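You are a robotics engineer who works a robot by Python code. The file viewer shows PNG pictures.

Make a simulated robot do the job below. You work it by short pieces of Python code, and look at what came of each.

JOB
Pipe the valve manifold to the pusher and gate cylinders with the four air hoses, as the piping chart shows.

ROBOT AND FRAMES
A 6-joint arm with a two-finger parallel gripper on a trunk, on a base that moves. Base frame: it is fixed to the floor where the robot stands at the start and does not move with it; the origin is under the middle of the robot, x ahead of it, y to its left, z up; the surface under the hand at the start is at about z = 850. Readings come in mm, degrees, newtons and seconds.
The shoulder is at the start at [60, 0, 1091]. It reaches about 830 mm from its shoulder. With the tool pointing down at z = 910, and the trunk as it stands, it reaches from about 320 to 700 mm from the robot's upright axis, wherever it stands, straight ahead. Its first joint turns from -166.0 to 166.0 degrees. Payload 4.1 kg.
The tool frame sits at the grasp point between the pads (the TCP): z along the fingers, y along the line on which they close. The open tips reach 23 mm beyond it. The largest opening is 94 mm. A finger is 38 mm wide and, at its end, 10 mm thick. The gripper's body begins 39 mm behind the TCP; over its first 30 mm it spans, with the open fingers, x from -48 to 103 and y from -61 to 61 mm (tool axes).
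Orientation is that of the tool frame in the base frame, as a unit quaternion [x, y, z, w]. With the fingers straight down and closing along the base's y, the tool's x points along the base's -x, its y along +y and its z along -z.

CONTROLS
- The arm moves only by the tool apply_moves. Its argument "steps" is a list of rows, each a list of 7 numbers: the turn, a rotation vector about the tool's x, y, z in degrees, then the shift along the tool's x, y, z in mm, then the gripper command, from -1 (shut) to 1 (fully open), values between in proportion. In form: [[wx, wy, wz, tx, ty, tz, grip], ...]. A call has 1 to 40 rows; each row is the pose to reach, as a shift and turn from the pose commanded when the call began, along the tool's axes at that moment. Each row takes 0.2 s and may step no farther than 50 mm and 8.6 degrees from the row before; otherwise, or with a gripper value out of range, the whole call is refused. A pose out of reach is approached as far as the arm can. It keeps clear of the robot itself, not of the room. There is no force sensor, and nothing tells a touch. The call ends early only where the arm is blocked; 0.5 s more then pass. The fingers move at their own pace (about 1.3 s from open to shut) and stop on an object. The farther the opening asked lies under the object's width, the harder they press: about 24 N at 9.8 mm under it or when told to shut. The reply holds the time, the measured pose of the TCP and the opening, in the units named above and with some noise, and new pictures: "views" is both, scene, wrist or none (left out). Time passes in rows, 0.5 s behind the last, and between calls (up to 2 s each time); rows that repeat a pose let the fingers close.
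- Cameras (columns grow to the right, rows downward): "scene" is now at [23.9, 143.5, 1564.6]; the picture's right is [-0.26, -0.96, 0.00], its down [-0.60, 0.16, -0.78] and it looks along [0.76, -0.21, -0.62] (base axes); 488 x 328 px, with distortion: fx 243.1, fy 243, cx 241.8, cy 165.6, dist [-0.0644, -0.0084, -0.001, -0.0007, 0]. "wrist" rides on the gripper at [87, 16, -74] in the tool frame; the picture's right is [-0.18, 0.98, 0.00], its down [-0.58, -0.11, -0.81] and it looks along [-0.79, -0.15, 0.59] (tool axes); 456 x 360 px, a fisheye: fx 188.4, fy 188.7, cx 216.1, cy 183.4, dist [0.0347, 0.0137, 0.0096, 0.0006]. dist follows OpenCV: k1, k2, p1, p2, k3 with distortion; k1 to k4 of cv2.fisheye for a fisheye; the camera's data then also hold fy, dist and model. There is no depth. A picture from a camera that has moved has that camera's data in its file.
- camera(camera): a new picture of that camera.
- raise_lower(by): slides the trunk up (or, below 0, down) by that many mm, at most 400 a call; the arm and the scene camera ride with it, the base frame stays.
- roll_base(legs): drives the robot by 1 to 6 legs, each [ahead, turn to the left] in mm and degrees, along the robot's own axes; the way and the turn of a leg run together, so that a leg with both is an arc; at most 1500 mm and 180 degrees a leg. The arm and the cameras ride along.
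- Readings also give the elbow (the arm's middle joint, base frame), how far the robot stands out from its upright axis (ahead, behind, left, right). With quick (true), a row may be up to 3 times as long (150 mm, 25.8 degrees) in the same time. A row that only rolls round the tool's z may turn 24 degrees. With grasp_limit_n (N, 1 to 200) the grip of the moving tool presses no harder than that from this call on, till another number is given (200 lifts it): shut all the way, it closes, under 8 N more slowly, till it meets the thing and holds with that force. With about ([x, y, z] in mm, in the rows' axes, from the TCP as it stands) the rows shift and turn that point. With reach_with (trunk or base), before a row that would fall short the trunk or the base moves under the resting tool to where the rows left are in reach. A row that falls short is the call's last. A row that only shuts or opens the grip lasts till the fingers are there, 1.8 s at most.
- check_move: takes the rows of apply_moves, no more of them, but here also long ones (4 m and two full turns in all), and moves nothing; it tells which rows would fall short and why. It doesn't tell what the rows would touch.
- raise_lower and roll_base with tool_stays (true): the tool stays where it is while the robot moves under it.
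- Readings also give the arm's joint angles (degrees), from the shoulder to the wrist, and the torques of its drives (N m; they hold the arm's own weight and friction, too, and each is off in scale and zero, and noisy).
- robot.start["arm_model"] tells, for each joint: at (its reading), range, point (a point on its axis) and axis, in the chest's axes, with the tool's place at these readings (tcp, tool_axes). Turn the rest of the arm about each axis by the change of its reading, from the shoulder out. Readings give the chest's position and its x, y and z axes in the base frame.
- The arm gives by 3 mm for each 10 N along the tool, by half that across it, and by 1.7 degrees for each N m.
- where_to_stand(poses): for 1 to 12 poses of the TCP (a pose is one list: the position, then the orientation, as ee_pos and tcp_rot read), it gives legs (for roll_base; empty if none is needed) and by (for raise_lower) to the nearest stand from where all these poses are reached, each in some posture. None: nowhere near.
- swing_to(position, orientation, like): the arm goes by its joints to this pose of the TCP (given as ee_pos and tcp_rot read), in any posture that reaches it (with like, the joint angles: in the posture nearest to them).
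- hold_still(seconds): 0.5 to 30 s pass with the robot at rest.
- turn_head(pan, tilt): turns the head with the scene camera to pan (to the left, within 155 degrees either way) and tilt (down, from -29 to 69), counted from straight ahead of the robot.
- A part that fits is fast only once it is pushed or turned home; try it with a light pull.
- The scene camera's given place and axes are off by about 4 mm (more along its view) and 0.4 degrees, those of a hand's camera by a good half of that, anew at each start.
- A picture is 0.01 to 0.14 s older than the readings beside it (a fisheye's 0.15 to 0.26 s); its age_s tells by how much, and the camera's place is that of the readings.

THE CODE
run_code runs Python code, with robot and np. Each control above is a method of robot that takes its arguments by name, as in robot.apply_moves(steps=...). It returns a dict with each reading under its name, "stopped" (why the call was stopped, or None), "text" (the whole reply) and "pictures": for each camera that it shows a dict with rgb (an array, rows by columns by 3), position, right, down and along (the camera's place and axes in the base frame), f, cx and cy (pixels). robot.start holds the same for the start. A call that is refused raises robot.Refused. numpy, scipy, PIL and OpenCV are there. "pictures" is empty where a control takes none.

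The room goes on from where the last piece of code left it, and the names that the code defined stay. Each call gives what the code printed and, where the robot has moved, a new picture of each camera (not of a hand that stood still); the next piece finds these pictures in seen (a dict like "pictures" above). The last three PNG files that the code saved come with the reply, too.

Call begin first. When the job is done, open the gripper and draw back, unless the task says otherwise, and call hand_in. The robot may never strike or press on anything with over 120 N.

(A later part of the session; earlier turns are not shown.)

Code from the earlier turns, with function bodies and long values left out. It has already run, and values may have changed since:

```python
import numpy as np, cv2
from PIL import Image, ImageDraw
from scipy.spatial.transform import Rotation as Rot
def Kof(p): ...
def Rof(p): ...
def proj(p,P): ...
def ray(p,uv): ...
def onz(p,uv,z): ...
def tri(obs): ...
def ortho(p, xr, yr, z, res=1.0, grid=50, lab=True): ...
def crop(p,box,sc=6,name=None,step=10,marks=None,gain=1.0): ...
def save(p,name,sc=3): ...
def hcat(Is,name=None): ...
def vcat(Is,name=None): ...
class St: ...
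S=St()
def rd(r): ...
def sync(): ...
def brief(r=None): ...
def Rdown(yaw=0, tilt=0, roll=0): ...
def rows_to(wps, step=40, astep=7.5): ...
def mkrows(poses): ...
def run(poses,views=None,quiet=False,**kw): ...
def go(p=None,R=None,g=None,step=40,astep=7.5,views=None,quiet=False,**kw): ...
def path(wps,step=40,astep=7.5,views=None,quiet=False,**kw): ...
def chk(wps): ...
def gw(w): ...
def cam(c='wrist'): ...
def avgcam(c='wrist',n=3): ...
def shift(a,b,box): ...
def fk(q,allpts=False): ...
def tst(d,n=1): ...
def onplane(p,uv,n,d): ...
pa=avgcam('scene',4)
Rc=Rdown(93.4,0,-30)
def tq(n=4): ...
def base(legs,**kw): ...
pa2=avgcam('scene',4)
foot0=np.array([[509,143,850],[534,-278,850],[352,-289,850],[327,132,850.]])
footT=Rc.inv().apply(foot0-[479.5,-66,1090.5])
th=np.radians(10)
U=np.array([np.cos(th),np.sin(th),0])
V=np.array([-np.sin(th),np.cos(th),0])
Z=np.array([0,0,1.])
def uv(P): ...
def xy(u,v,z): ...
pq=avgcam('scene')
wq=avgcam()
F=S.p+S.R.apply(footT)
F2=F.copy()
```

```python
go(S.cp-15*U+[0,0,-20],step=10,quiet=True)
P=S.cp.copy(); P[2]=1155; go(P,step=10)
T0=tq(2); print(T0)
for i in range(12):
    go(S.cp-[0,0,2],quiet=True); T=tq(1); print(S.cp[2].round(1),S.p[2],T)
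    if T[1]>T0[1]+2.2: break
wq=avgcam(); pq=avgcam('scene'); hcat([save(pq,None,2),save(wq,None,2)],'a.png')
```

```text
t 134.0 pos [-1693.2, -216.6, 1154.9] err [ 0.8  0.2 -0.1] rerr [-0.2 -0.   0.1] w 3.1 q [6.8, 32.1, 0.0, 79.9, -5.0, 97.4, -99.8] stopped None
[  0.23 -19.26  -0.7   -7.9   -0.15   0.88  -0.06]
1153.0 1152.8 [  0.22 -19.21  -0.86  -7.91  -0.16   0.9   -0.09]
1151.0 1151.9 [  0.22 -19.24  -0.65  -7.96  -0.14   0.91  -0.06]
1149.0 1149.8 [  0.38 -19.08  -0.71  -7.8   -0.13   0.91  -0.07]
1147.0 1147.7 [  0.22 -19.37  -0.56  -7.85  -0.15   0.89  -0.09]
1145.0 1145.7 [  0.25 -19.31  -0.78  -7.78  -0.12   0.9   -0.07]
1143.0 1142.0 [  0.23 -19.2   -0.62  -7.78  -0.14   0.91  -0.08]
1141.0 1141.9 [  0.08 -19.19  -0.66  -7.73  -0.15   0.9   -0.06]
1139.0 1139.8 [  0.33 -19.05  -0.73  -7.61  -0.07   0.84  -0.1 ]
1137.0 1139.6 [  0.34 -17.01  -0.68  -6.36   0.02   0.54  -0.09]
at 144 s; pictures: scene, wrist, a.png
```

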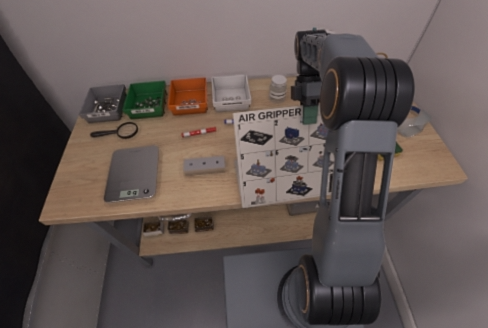

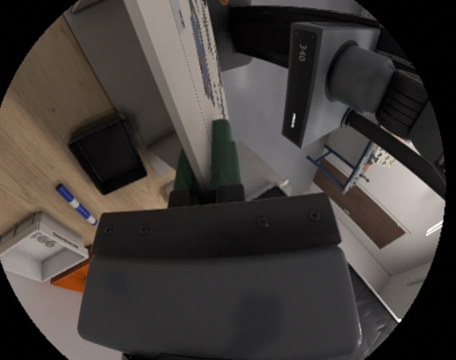

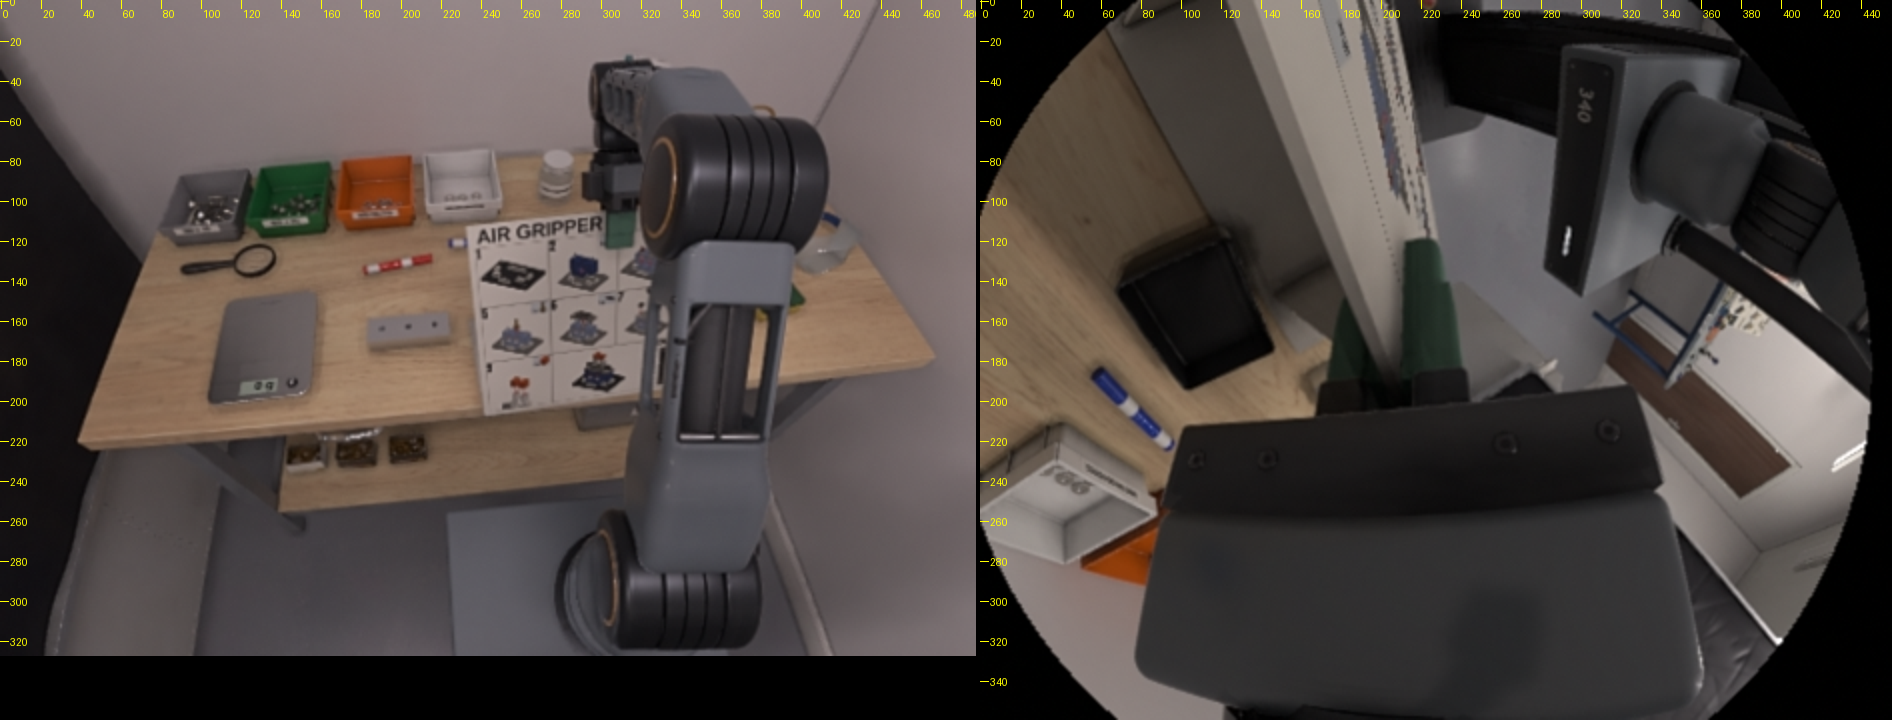

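```python
go(S.cp+[0,0,1],quiet=True); PARK=(S.p.copy(),S.R,S.q.copy(),list(S.last['robot x, y, heading']))
go(g=gw(20),quiet=True); go(g=gw(55)); wpk=avgcam()
zt=S.cR.apply([0,0,1]); go(S.cp-85*zt,step=12)
ppk=avgcam('scene'); hcat([save(ppk,None,2),save(wpk,None,2)],'a.png')
go(S.cp+[0,0,30],step=15,quiet=True)
r=base([[-450,0]])
print(PARK)
```

```text
t 146.7 pos [-1693.0, -216.0, 1139.0] err [1.  0.8 1. ] rerr [-0.1  0.3  0.2] w 54.8 q [6.8, 33.1, 0.0, 81.3, -5.2, 95.2, -99.6] stopped None
t 148.8 pos [-1734.9, -226.4, 1211.8] err [ 0.4 -0.5  0.1] rerr [-0.1  0.3  0.2] w 54.8 q [5.9, 39.5, 0.0, 58.3, -5.1, 111.9, -100.2] stopped None
time_s: 152.5
ee_pos: [-1303.3, -156.0, 1234.6]
tcp_rot: [0.603, 0.756, 0.2, 0.159]
grip_width: 54.8
joint angles: [5.9, 38.8, 0.0, 55.2, -5.2, 115.0, -100.5]
joint torques: [0.21, -19.88, -0.69, -7.25, -0.07, 0.46, -0.07]
elbow: [-1049.3, -153.8, 1380.6]
trunk travel left (down, up): [-586.0, 4.0]
robot x, y, heading: [-765.7, -132.9, -170.7]
stands out: [673.0, 255.0, 276.0, 268.0]
chest position: [-767.5, -133.2, 1156.0]
chest axes: [[-0.9869, -0.1615, 0.0003], [0.1615, -0.9869, 0.0], [0.0003, 0.0, 1.0]]
head pan, tilt: [-5.0, 55.0]
(array([-1694.7,  -217.7,  1139.6]), Rotation.from_matrix(array([[-0.22308534,  0.84536654,  0.48537443],
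                            [ 0.97479759,  0.19264181,  0.1125113 ],
                            [ 0.00160988,  0.49824145, -0.86703683]])), array([  6.7,  33.2,   0. ,  80.8,  -5.1,  95.5, -99.5]), [-1197.3, -205.1, -171.0])
at 153 s; pictures: scene, wrist, a.png
```

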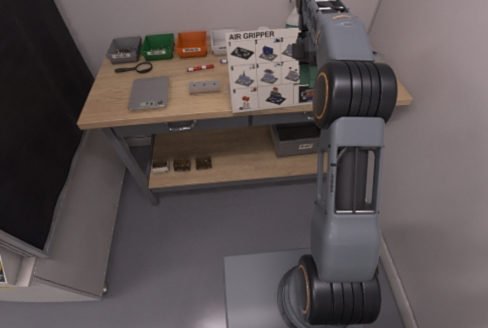

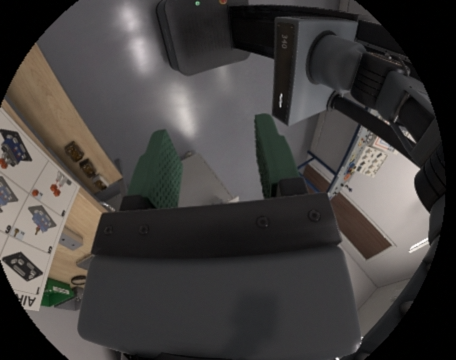

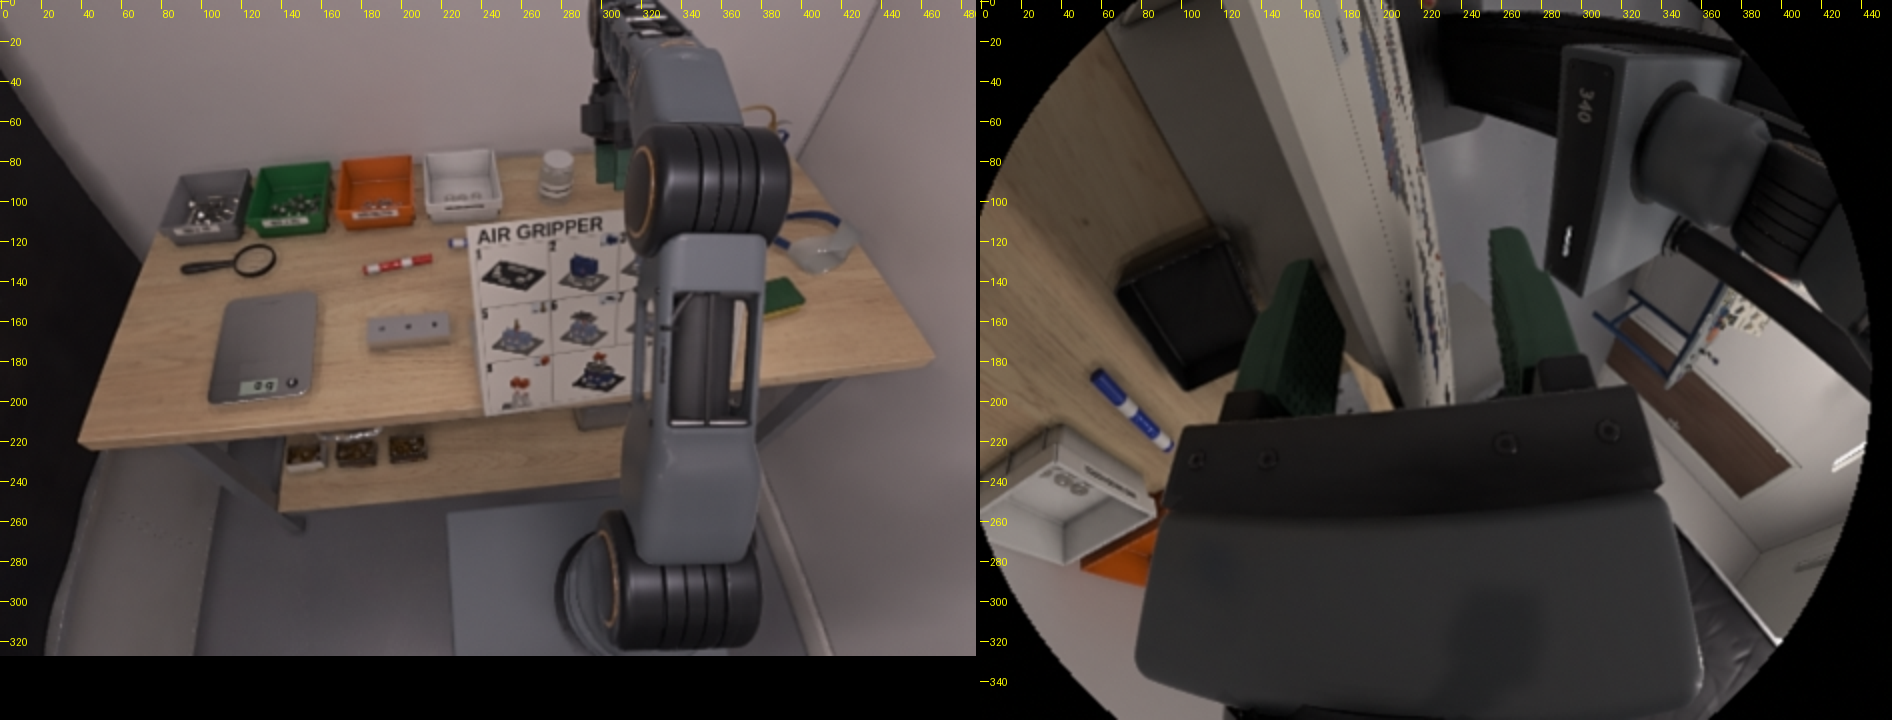

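```python
def rob():
    x,y,h=S.last['robot x, y, heading']; return np.array([x,y,0.]),h
def rel(a,l,z):
    o,h=rob(); return o+Rot.from_euler('z',h,degrees=True).apply([a,l,0])+[0,0,z]
o,h=rob()
go(rel(340,-200,1230),Rdown(h),g=1)
r=base([[0,163],[400,0],[0,17]])
robot.turn_head(pan=0,tilt=42); pl=avgcam('scene',4); save(pl,'a.png',4)
```

```text
t 155.6 pos [-1133.9, 9.1, 1230.6] err [-0.3 -0.4  0.6] rerr [-0.2 -0.1  0.1] w 93.9 q [35.8, -5.0, 0.0, 111.7, 0.3, 73.3, -35.7] stopped None
time_s: 166.2
ee_pos: [21.6, -263.2, 1230.5]
tcp_rot: [-0.125, 0.992, 0.001, -0.001]
grip_width: 93.9
joint angles: [35.7, -5.0, 0.0, 111.7, 0.2, 73.3, -35.7]
joint torques: [0.23, -9.02, -0.68, -8.15, 0.05, 0.03, -0.06]
elbow: [-287.5, -146.5, 1470.3]
trunk travel left (down, up): [-586.0, 4.0]
robot x, y, heading: [-355.4, -155.3, 14.3]
stands out: [390.0, 262.0, 276.0, 268.0]
chest position: [-355.3, -154.2, 1156.2]
chest axes: [[0.9692, 0.2463, -0.0003], [-0.2463, 0.9692, -0.0001], [0.0002, 0.0001, 1.0]]
head pan, tilt: [-5.0, 55.0]
at 167 s; pictures: scene, wrist, a.png
```

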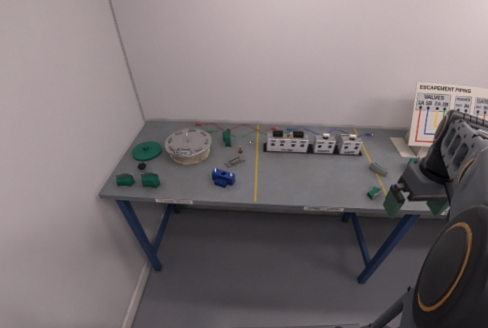

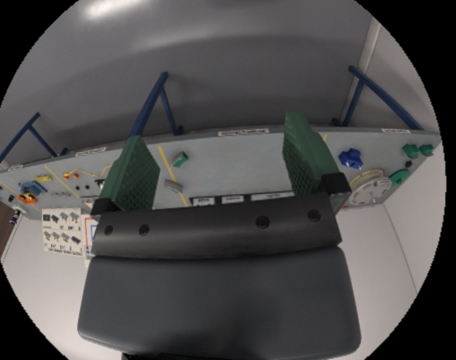

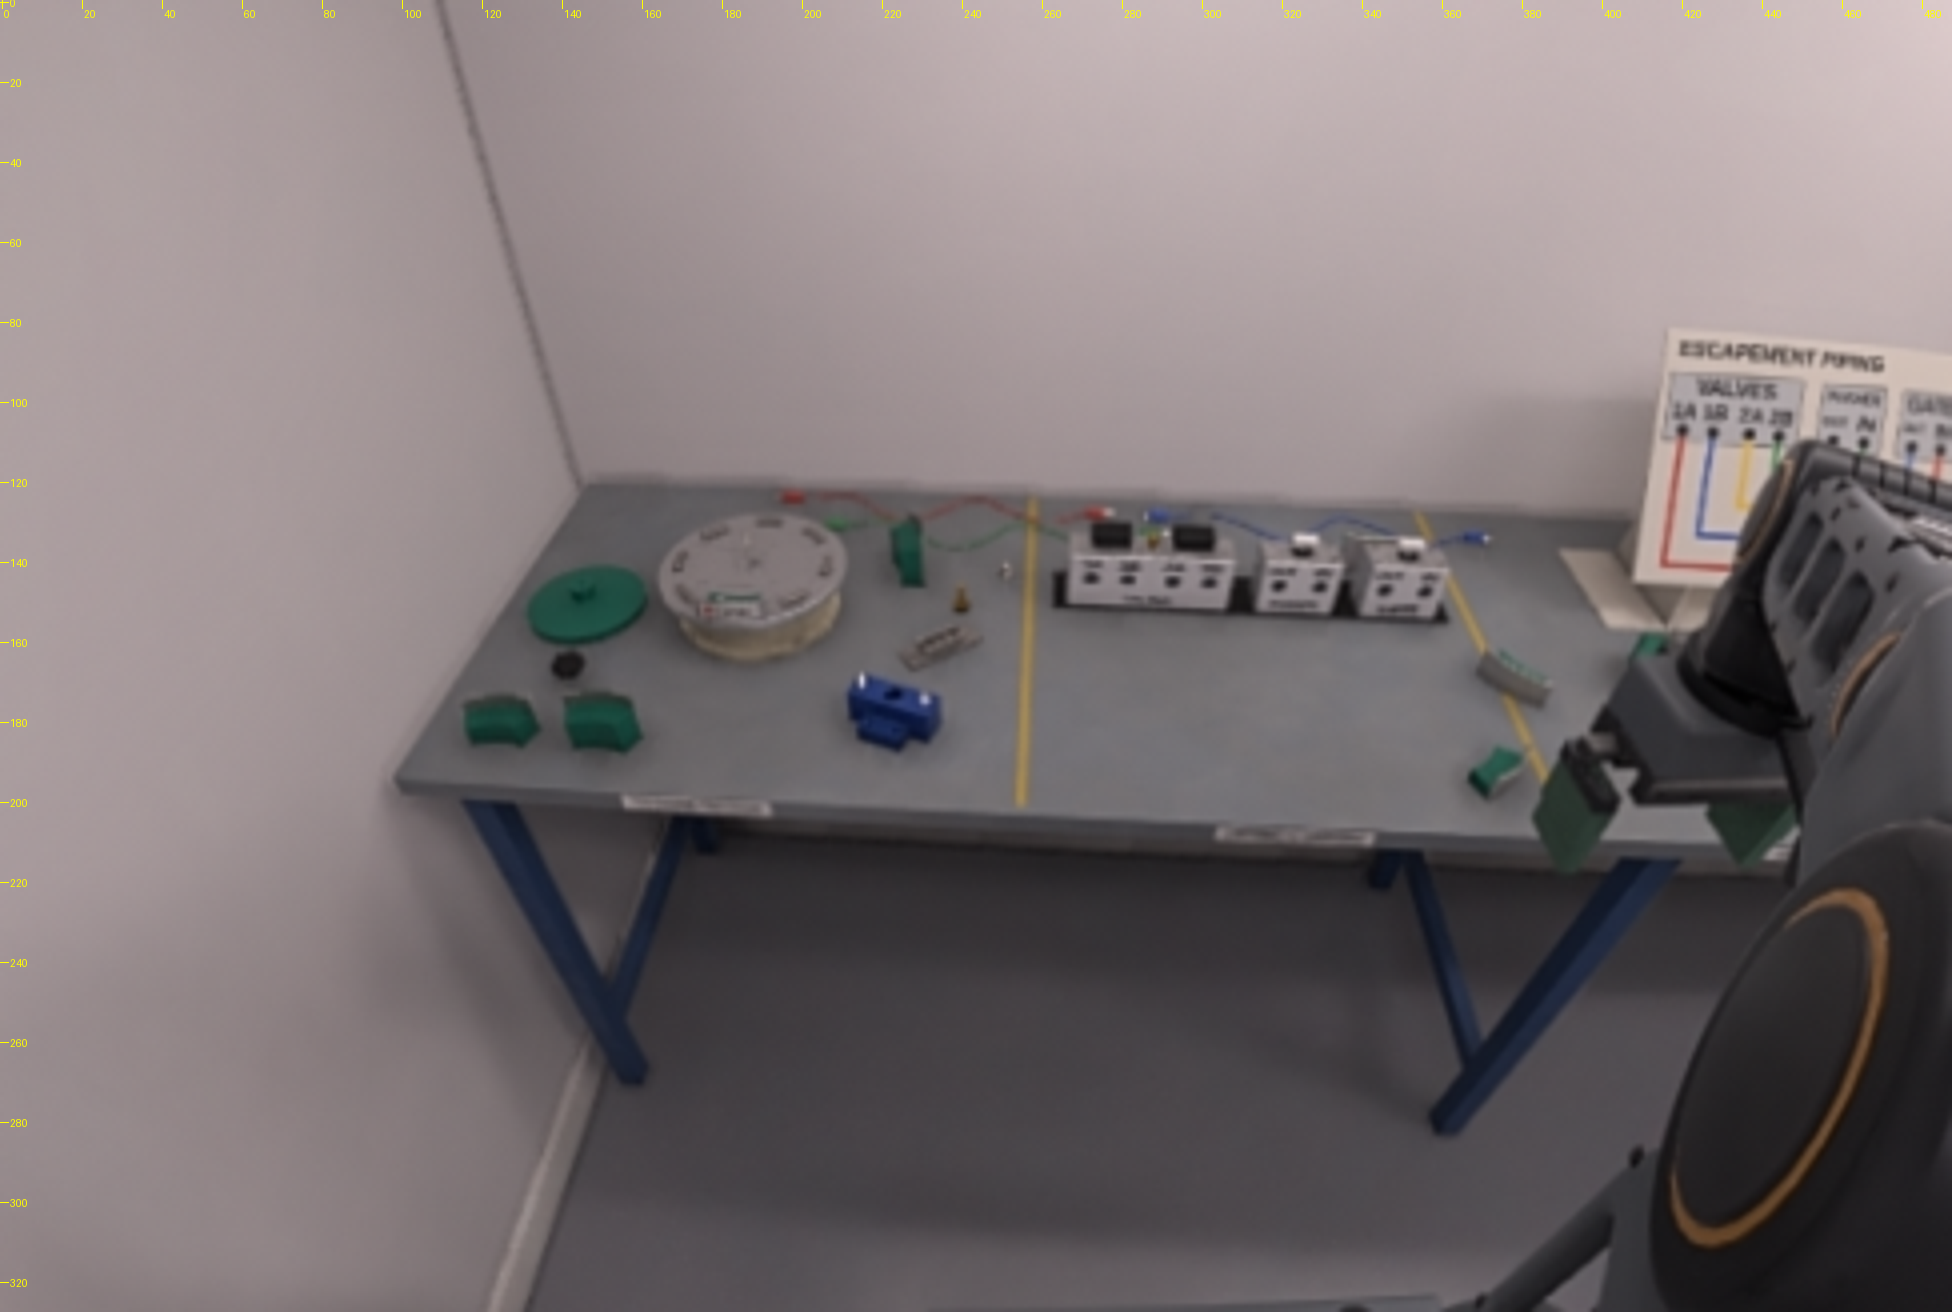

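```python
print('legs',uv(onz(pl,[(158,270),(361,283)],0)).round(), 'edge',uv(onz(pl,[(99,193),(300,204.5),(380,208.5)],850)).round())
def goto(u,v,hd=10,back=False):
    o,h=rob(); d=xy(u,v,0)-o; a=np.degrees(np.arctan2(d[1],d[0])); L=np.linalg.norm(d[:2])
    if back: a+=180; L=-L
    wr=lambda x:(x+180)%360-180
    return base([[0,float(wr(a-h))],[float(L),0],[0,float(wr(hd-a))]])
r=goto(-20,-160); o,h=rob(); print(uv(o),h)
robot.turn_head(pan=-15,tilt=50); pm=avgcam('scene',4); save(pm,'a.png',4)
```

```text
legs [[ 325.  703.    0.]
 [ 327. -669.    0.]] edge [[ 272.  742.  850.]
 [ 275. -114.  850.]
 [ 274. -441.  850.]]
time_s: 171.5
ee_pos: [377.8, -288.3, 1230.5]
tcp_rot: [-0.095, 0.995, 0.001, -0.001]
grip_width: 93.9
joint angles: [35.6, -4.9, 0.0, 111.7, 0.2, 73.3, -35.7]
joint torques: [0.09, -8.52, -0.61, -8.03, 0.05, 0.05, -0.09]
elbow: [77.1, -150.8, 1469.9]
trunk travel left (down, up): [-586.0, 4.0]
robot x, y, heading: [8.7, -157.2, 10.7]
stands out: [390.0, 264.0, 276.0, 268.0]
chest position: [7.1, -156.0, 1156.0]
chest axes: [[0.9819, 0.1896, 0.0], [-0.1896, 0.9819, 0.0], [0.0, 0.0, 1.0]]
head pan, tilt: [0.0, 42.0]
[ -18.72966608 -156.32251792    0.        ] 10.7
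at 173 s; pictures: scene, wrist, a.png
```

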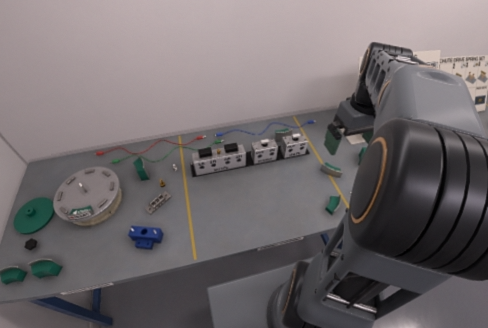

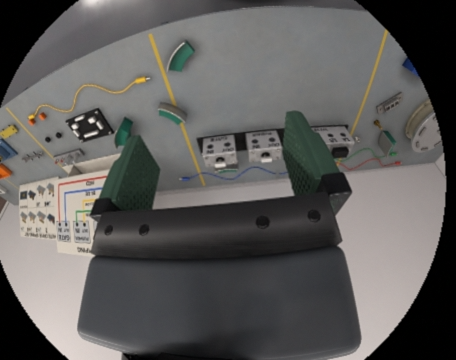

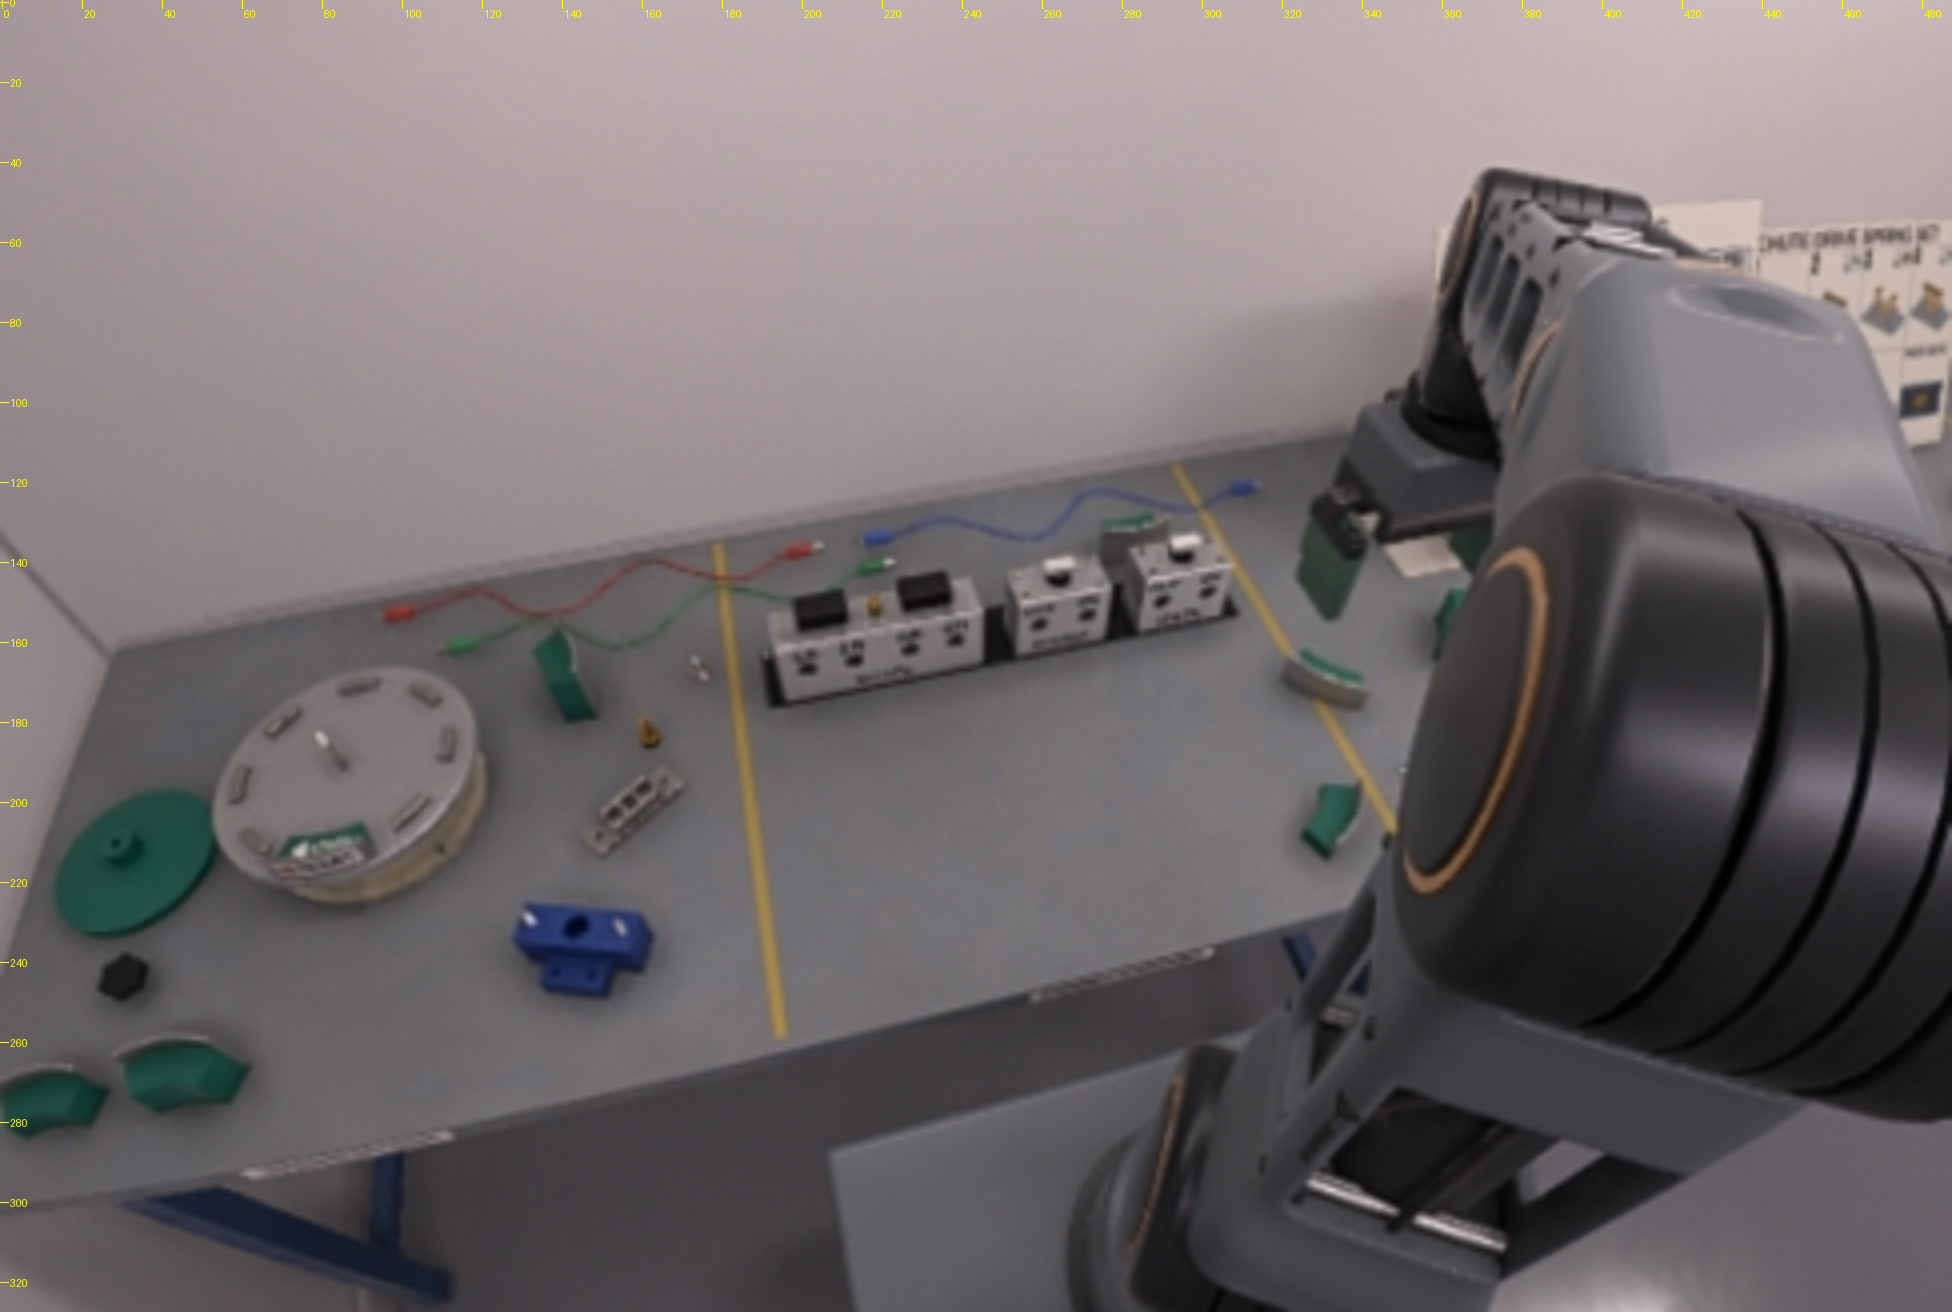

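```python
def RB(yaw=0,tilt=0,roll=0): return Rdown(10+yaw,tilt,roll)
chk([(xy(450,-620,1150),RB(-40,-20))])
go(xy(450,-620,1150),RB(-40,-20))
wch=avgcam(n=4)
def virt(p,center,right,down,size,res):
    # rectified view of a plane
    a=np.arange(-size[0]/2,size[0]/2,res); b=np.arange(-size[1]/2,size[1]/2,res); A,B=np.meshgrid(a,b)
    P=np.array(center)+A.reshape(-1,1)*np.array(right)+B.reshape(-1,1)*np.array(down)
    q=proj(p,P).astype(np.float32).reshape(A.shape+(2,))
    return Image.fromarray(cv2.remap(p['rgb'],q[...,0],q[...,1],cv2.INTER_CUBIC))
save(wch,None,3).rotate(180).save('a.png')
go(xy(450,-400,1100),RB(0),quiet=True)
go(xy(500,-330,950),RB(0)); wv1=avgcam(n=4)
go(xy(500,-60,950),RB(0)); wv2=avgcam(n=4)
crop(wv1,(40,0,400,220),5,'b.png',20); crop(wv2,(40,0,400,220),5,'c.png',20)
```

```text
every row is in reach
t 174.8 pos [549.5, -531.6, 1145.8] err [-1.3  0.8 -4.2] rerr [-0.2  0.1 -0.1] w 93.9 q [50.5, 39.5, 0.0, 67.1, 4.3, 54.0, -11.8] stopped None
t 178.0 pos [547.9, -241.7, 951.4] err [-1.8 -3.5  1.4] rerr [0.1 0.  0.1] w 93.9 q [22.2, 43.4, 0.0, 95.2, 0.0, 41.3, -21.2] stopped None
t 179.9 pos [501.5, 28.2, 949.8] err [-1.3  0.5 -0.2] rerr [0.2 0.  0.1] w 93.9 q [-11.0, 40.9, 0.0, 100.7, -0.2, 38.4, 12.1] stopped None
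at 180 s; pictures: scene, wrist, a.png, b.png, c.png
```

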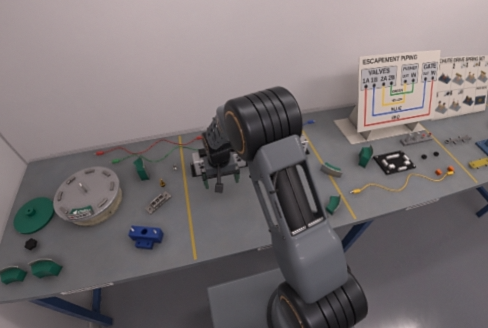

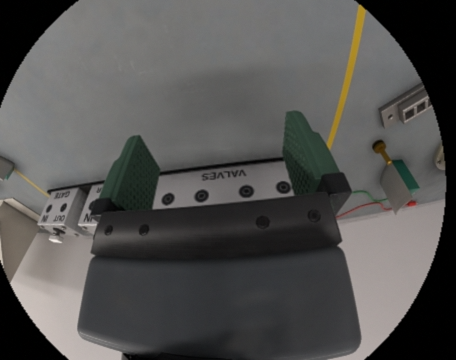

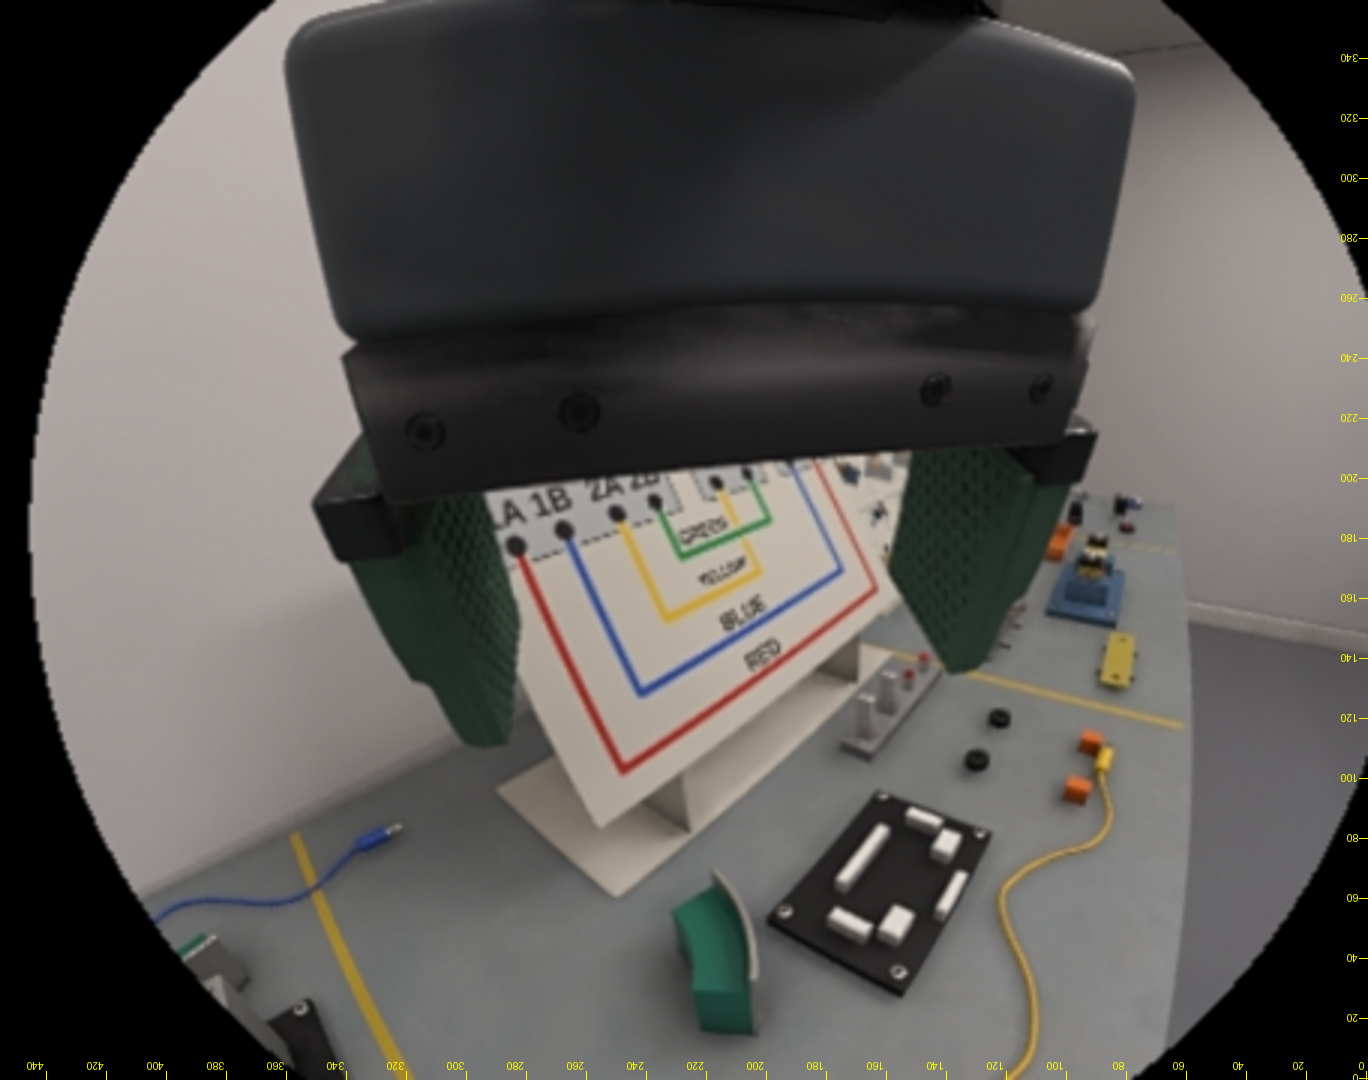

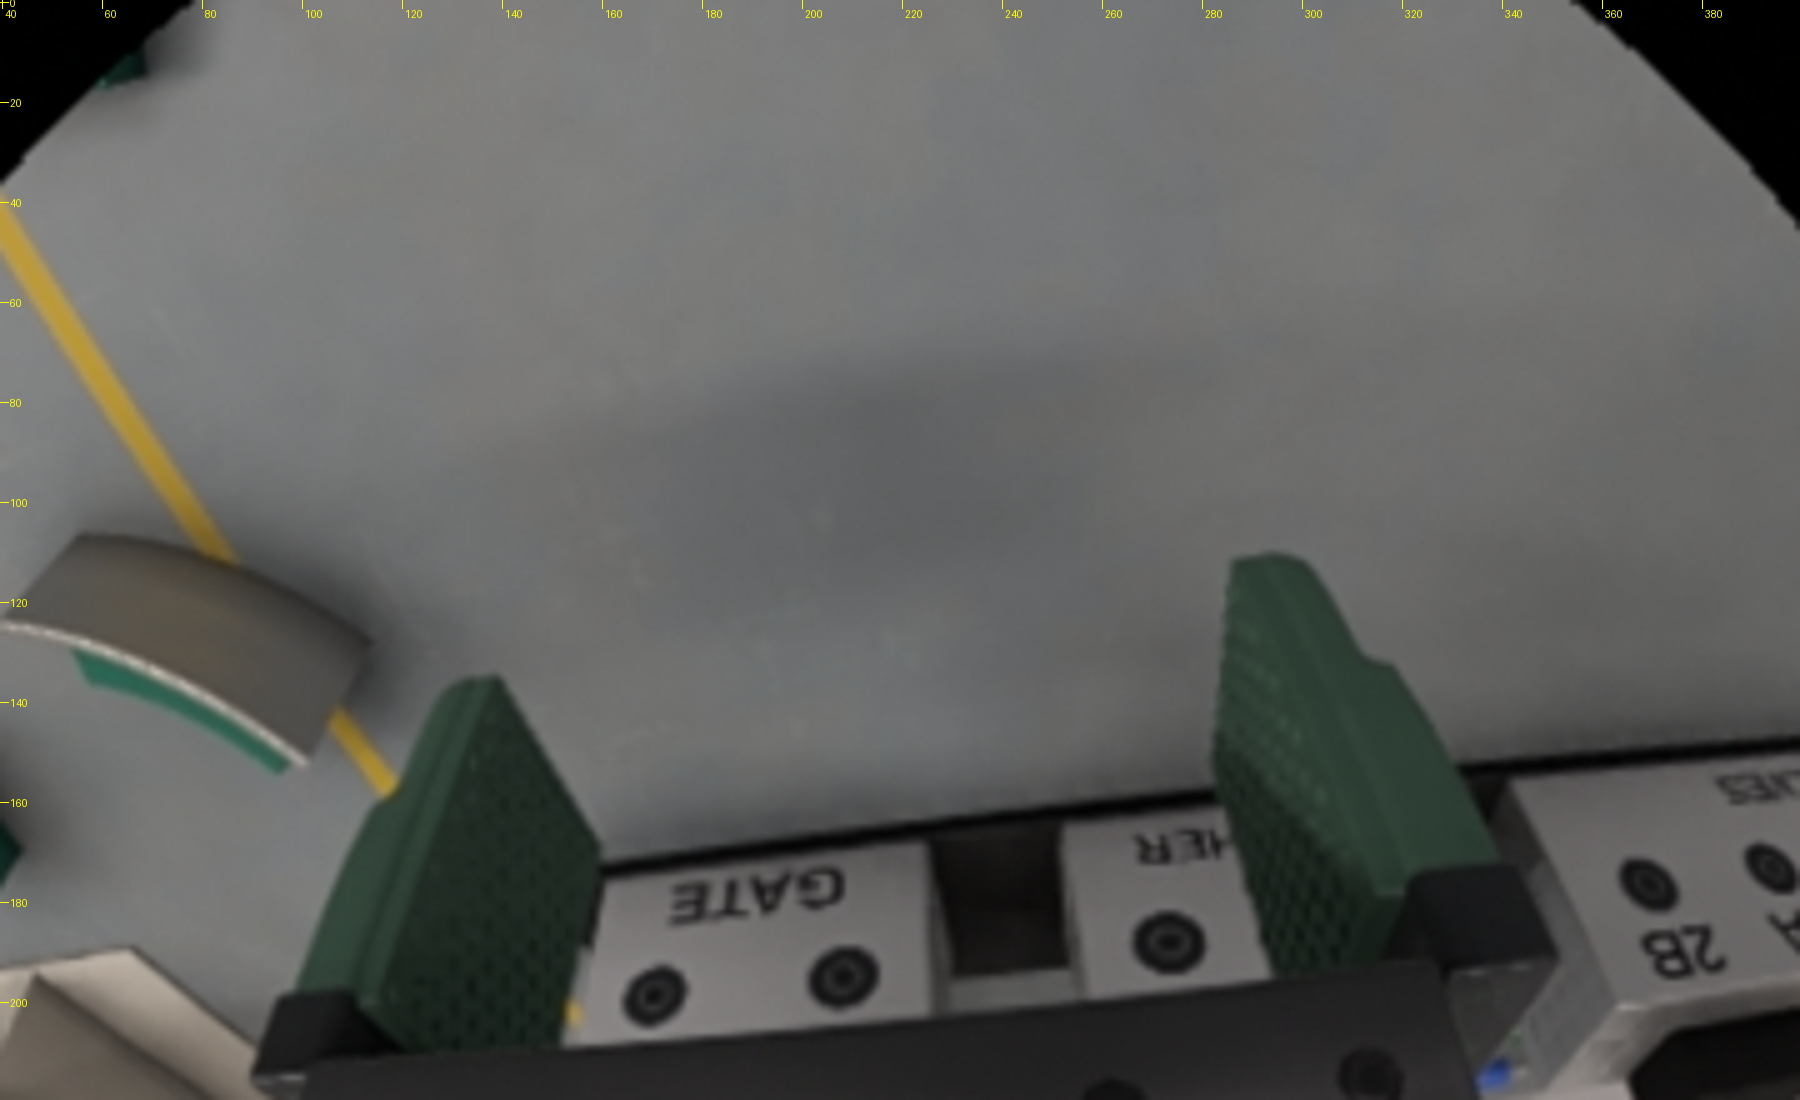

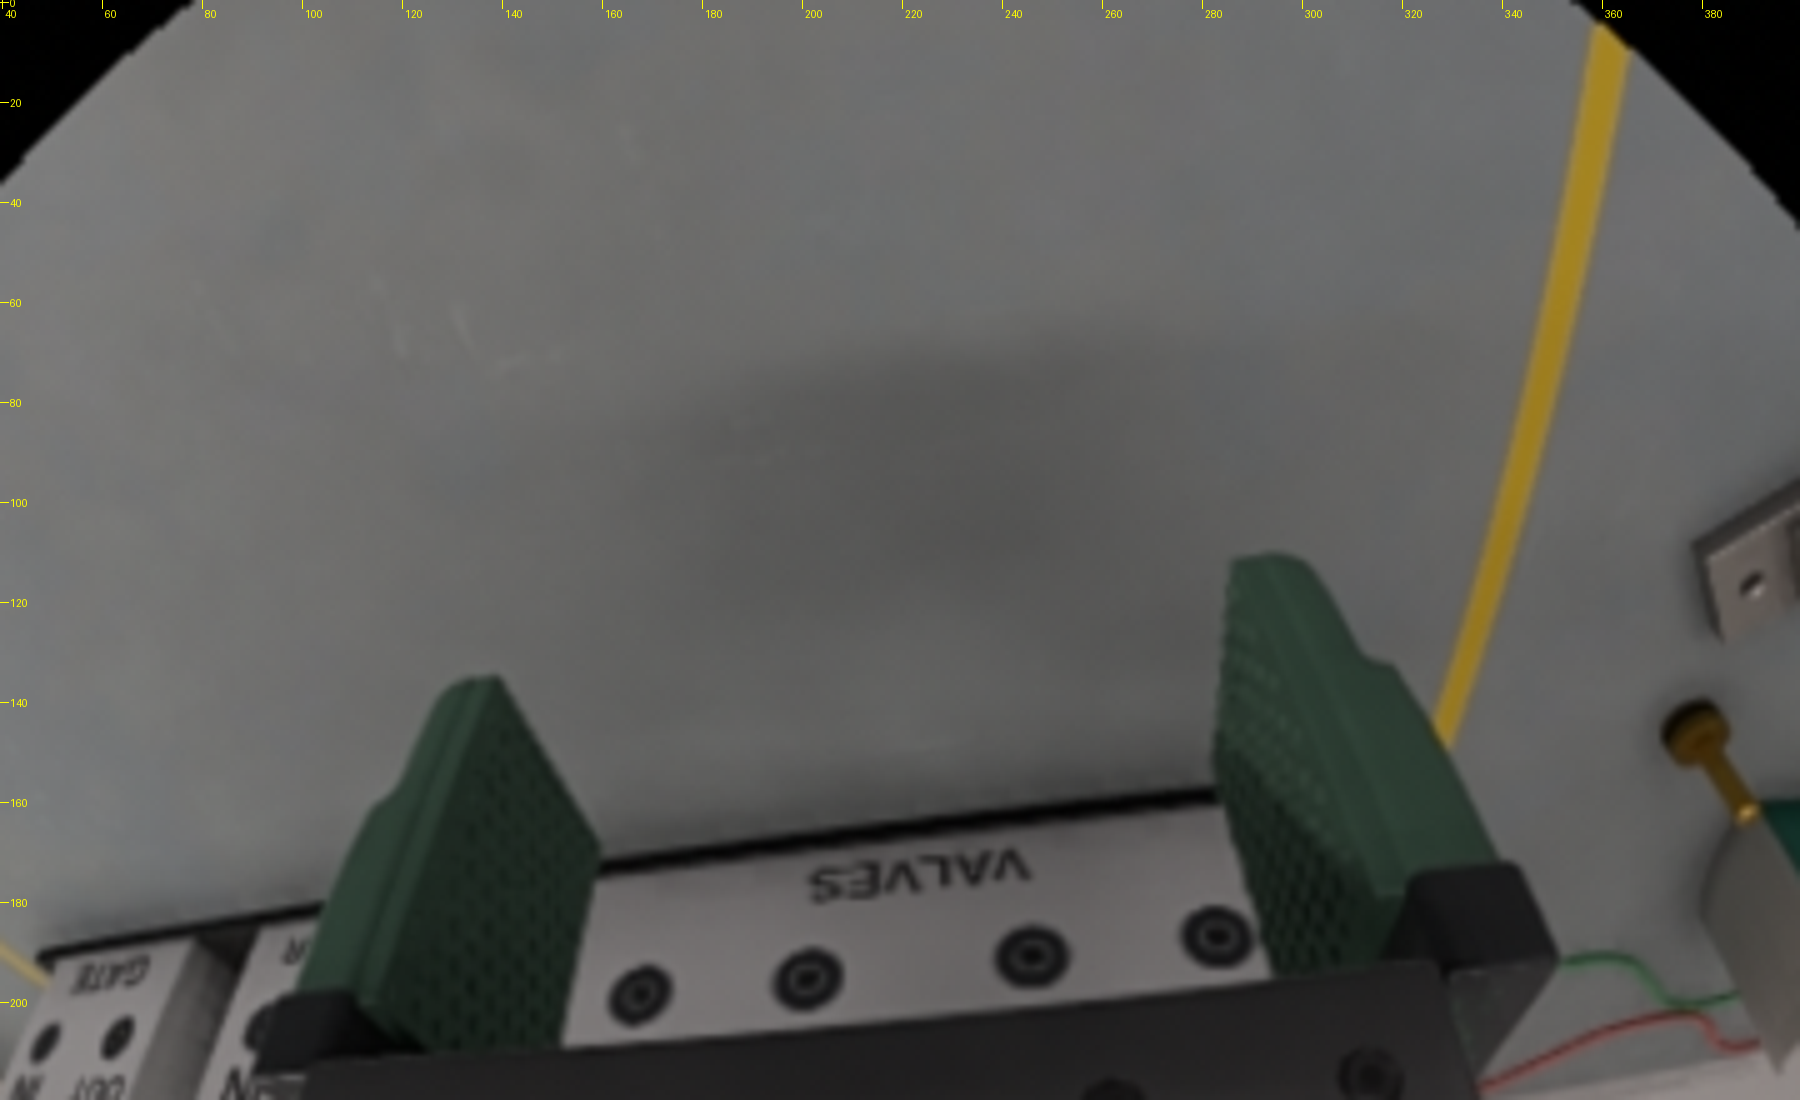

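```python
names=['1A','1B','2A','2B','PO','PI','GO','GI']
pmuv=[(201.3,166.3),(212.8,164),(227,161.2),(238.3,159.2),(259.3,155.5),(271.3,153),(289.7,149.7),(301.3,147.2)]
init={}
for n,o in [('2B',[(wv2,(167.5,198.4)),(wv1,(369,176.3))]),('2A',[(wv2,(201,195.3)),(wv1,(394,173))]),('GO',[(wv2,(63,207)),(wv1,(208,194.8))]),('GI',[(wv2,(48.5,208)),(wv1,(170.3,198.5))])]:
    X,e=tri(o); print(n,uv(X).round(1),e)
def shot(n=3):
    p=avgcam('wrist',n); p['ee']=S.p.copy(); p['eR']=S.R; p['q']=S.q.copy(); p['rob']=S.last['robot x, y, heading']; return p
views=[]
poses=[(530,-60,980,0,-15,0),(545,-60,940,0,-25,0),(540,-20,960,30,-15,0),(540,-130,960,-30,-15,0),(520,-200,1030,0,0,0),(545,-230,940,0,-25,0),(540,-200,960,-35,-15,0),(540,-280,960,35,-15,0),(545,-370,940,0,-25,0),(520,-370,1000,20,-10,15),(500,-300,1000,60,0,0),(500,-200,1050,0,-20,-15),(500,-100,1000,-60,0,0),(560,-200,1100,0,10,0),(480,-200,940,0,-30,0),(500,-60,1000,0,-10,20)]
for u,v,z,a,b,c in poses:
    go(xy(u,v,z),RB(a,b,c),quiet=True); rd(robot.hold_still(seconds=0.5)); views.append(shot())
brief()
ims=[Image.fromarray(w['rgb'][0:230]) for w in views]
vcat([hcat(ims[i:i+4]) for i in range(0,16,4)],'a.png')
```

```text
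2B [ 604.5 -142.9  897.1] [[0.1, 0.5], [-0.1, -0.5]]
2A [604.  -96.9 897.6] [[0.1, 0.5], [-0.1, -0.4]]
GO [ 604.4 -362.7  896.5] [[0.0, 0.4], [-0.1, -0.6]]
GI [ 604.4 -414.4  896.2] [[0.0, 0.5], [-0.1, -0.6]]
t 212.7 pos [518.9, -110.7, 963.2] err [  16.1 -138.4  -36.8] rerr [-19.5 -14.4   2.6] w 93.9 q [7.4, 30.8, 0.0, 121.5, 36.1, 4.0, -41.8] stopped None
at 213 s; pictures: scene, wrist, a.png
```

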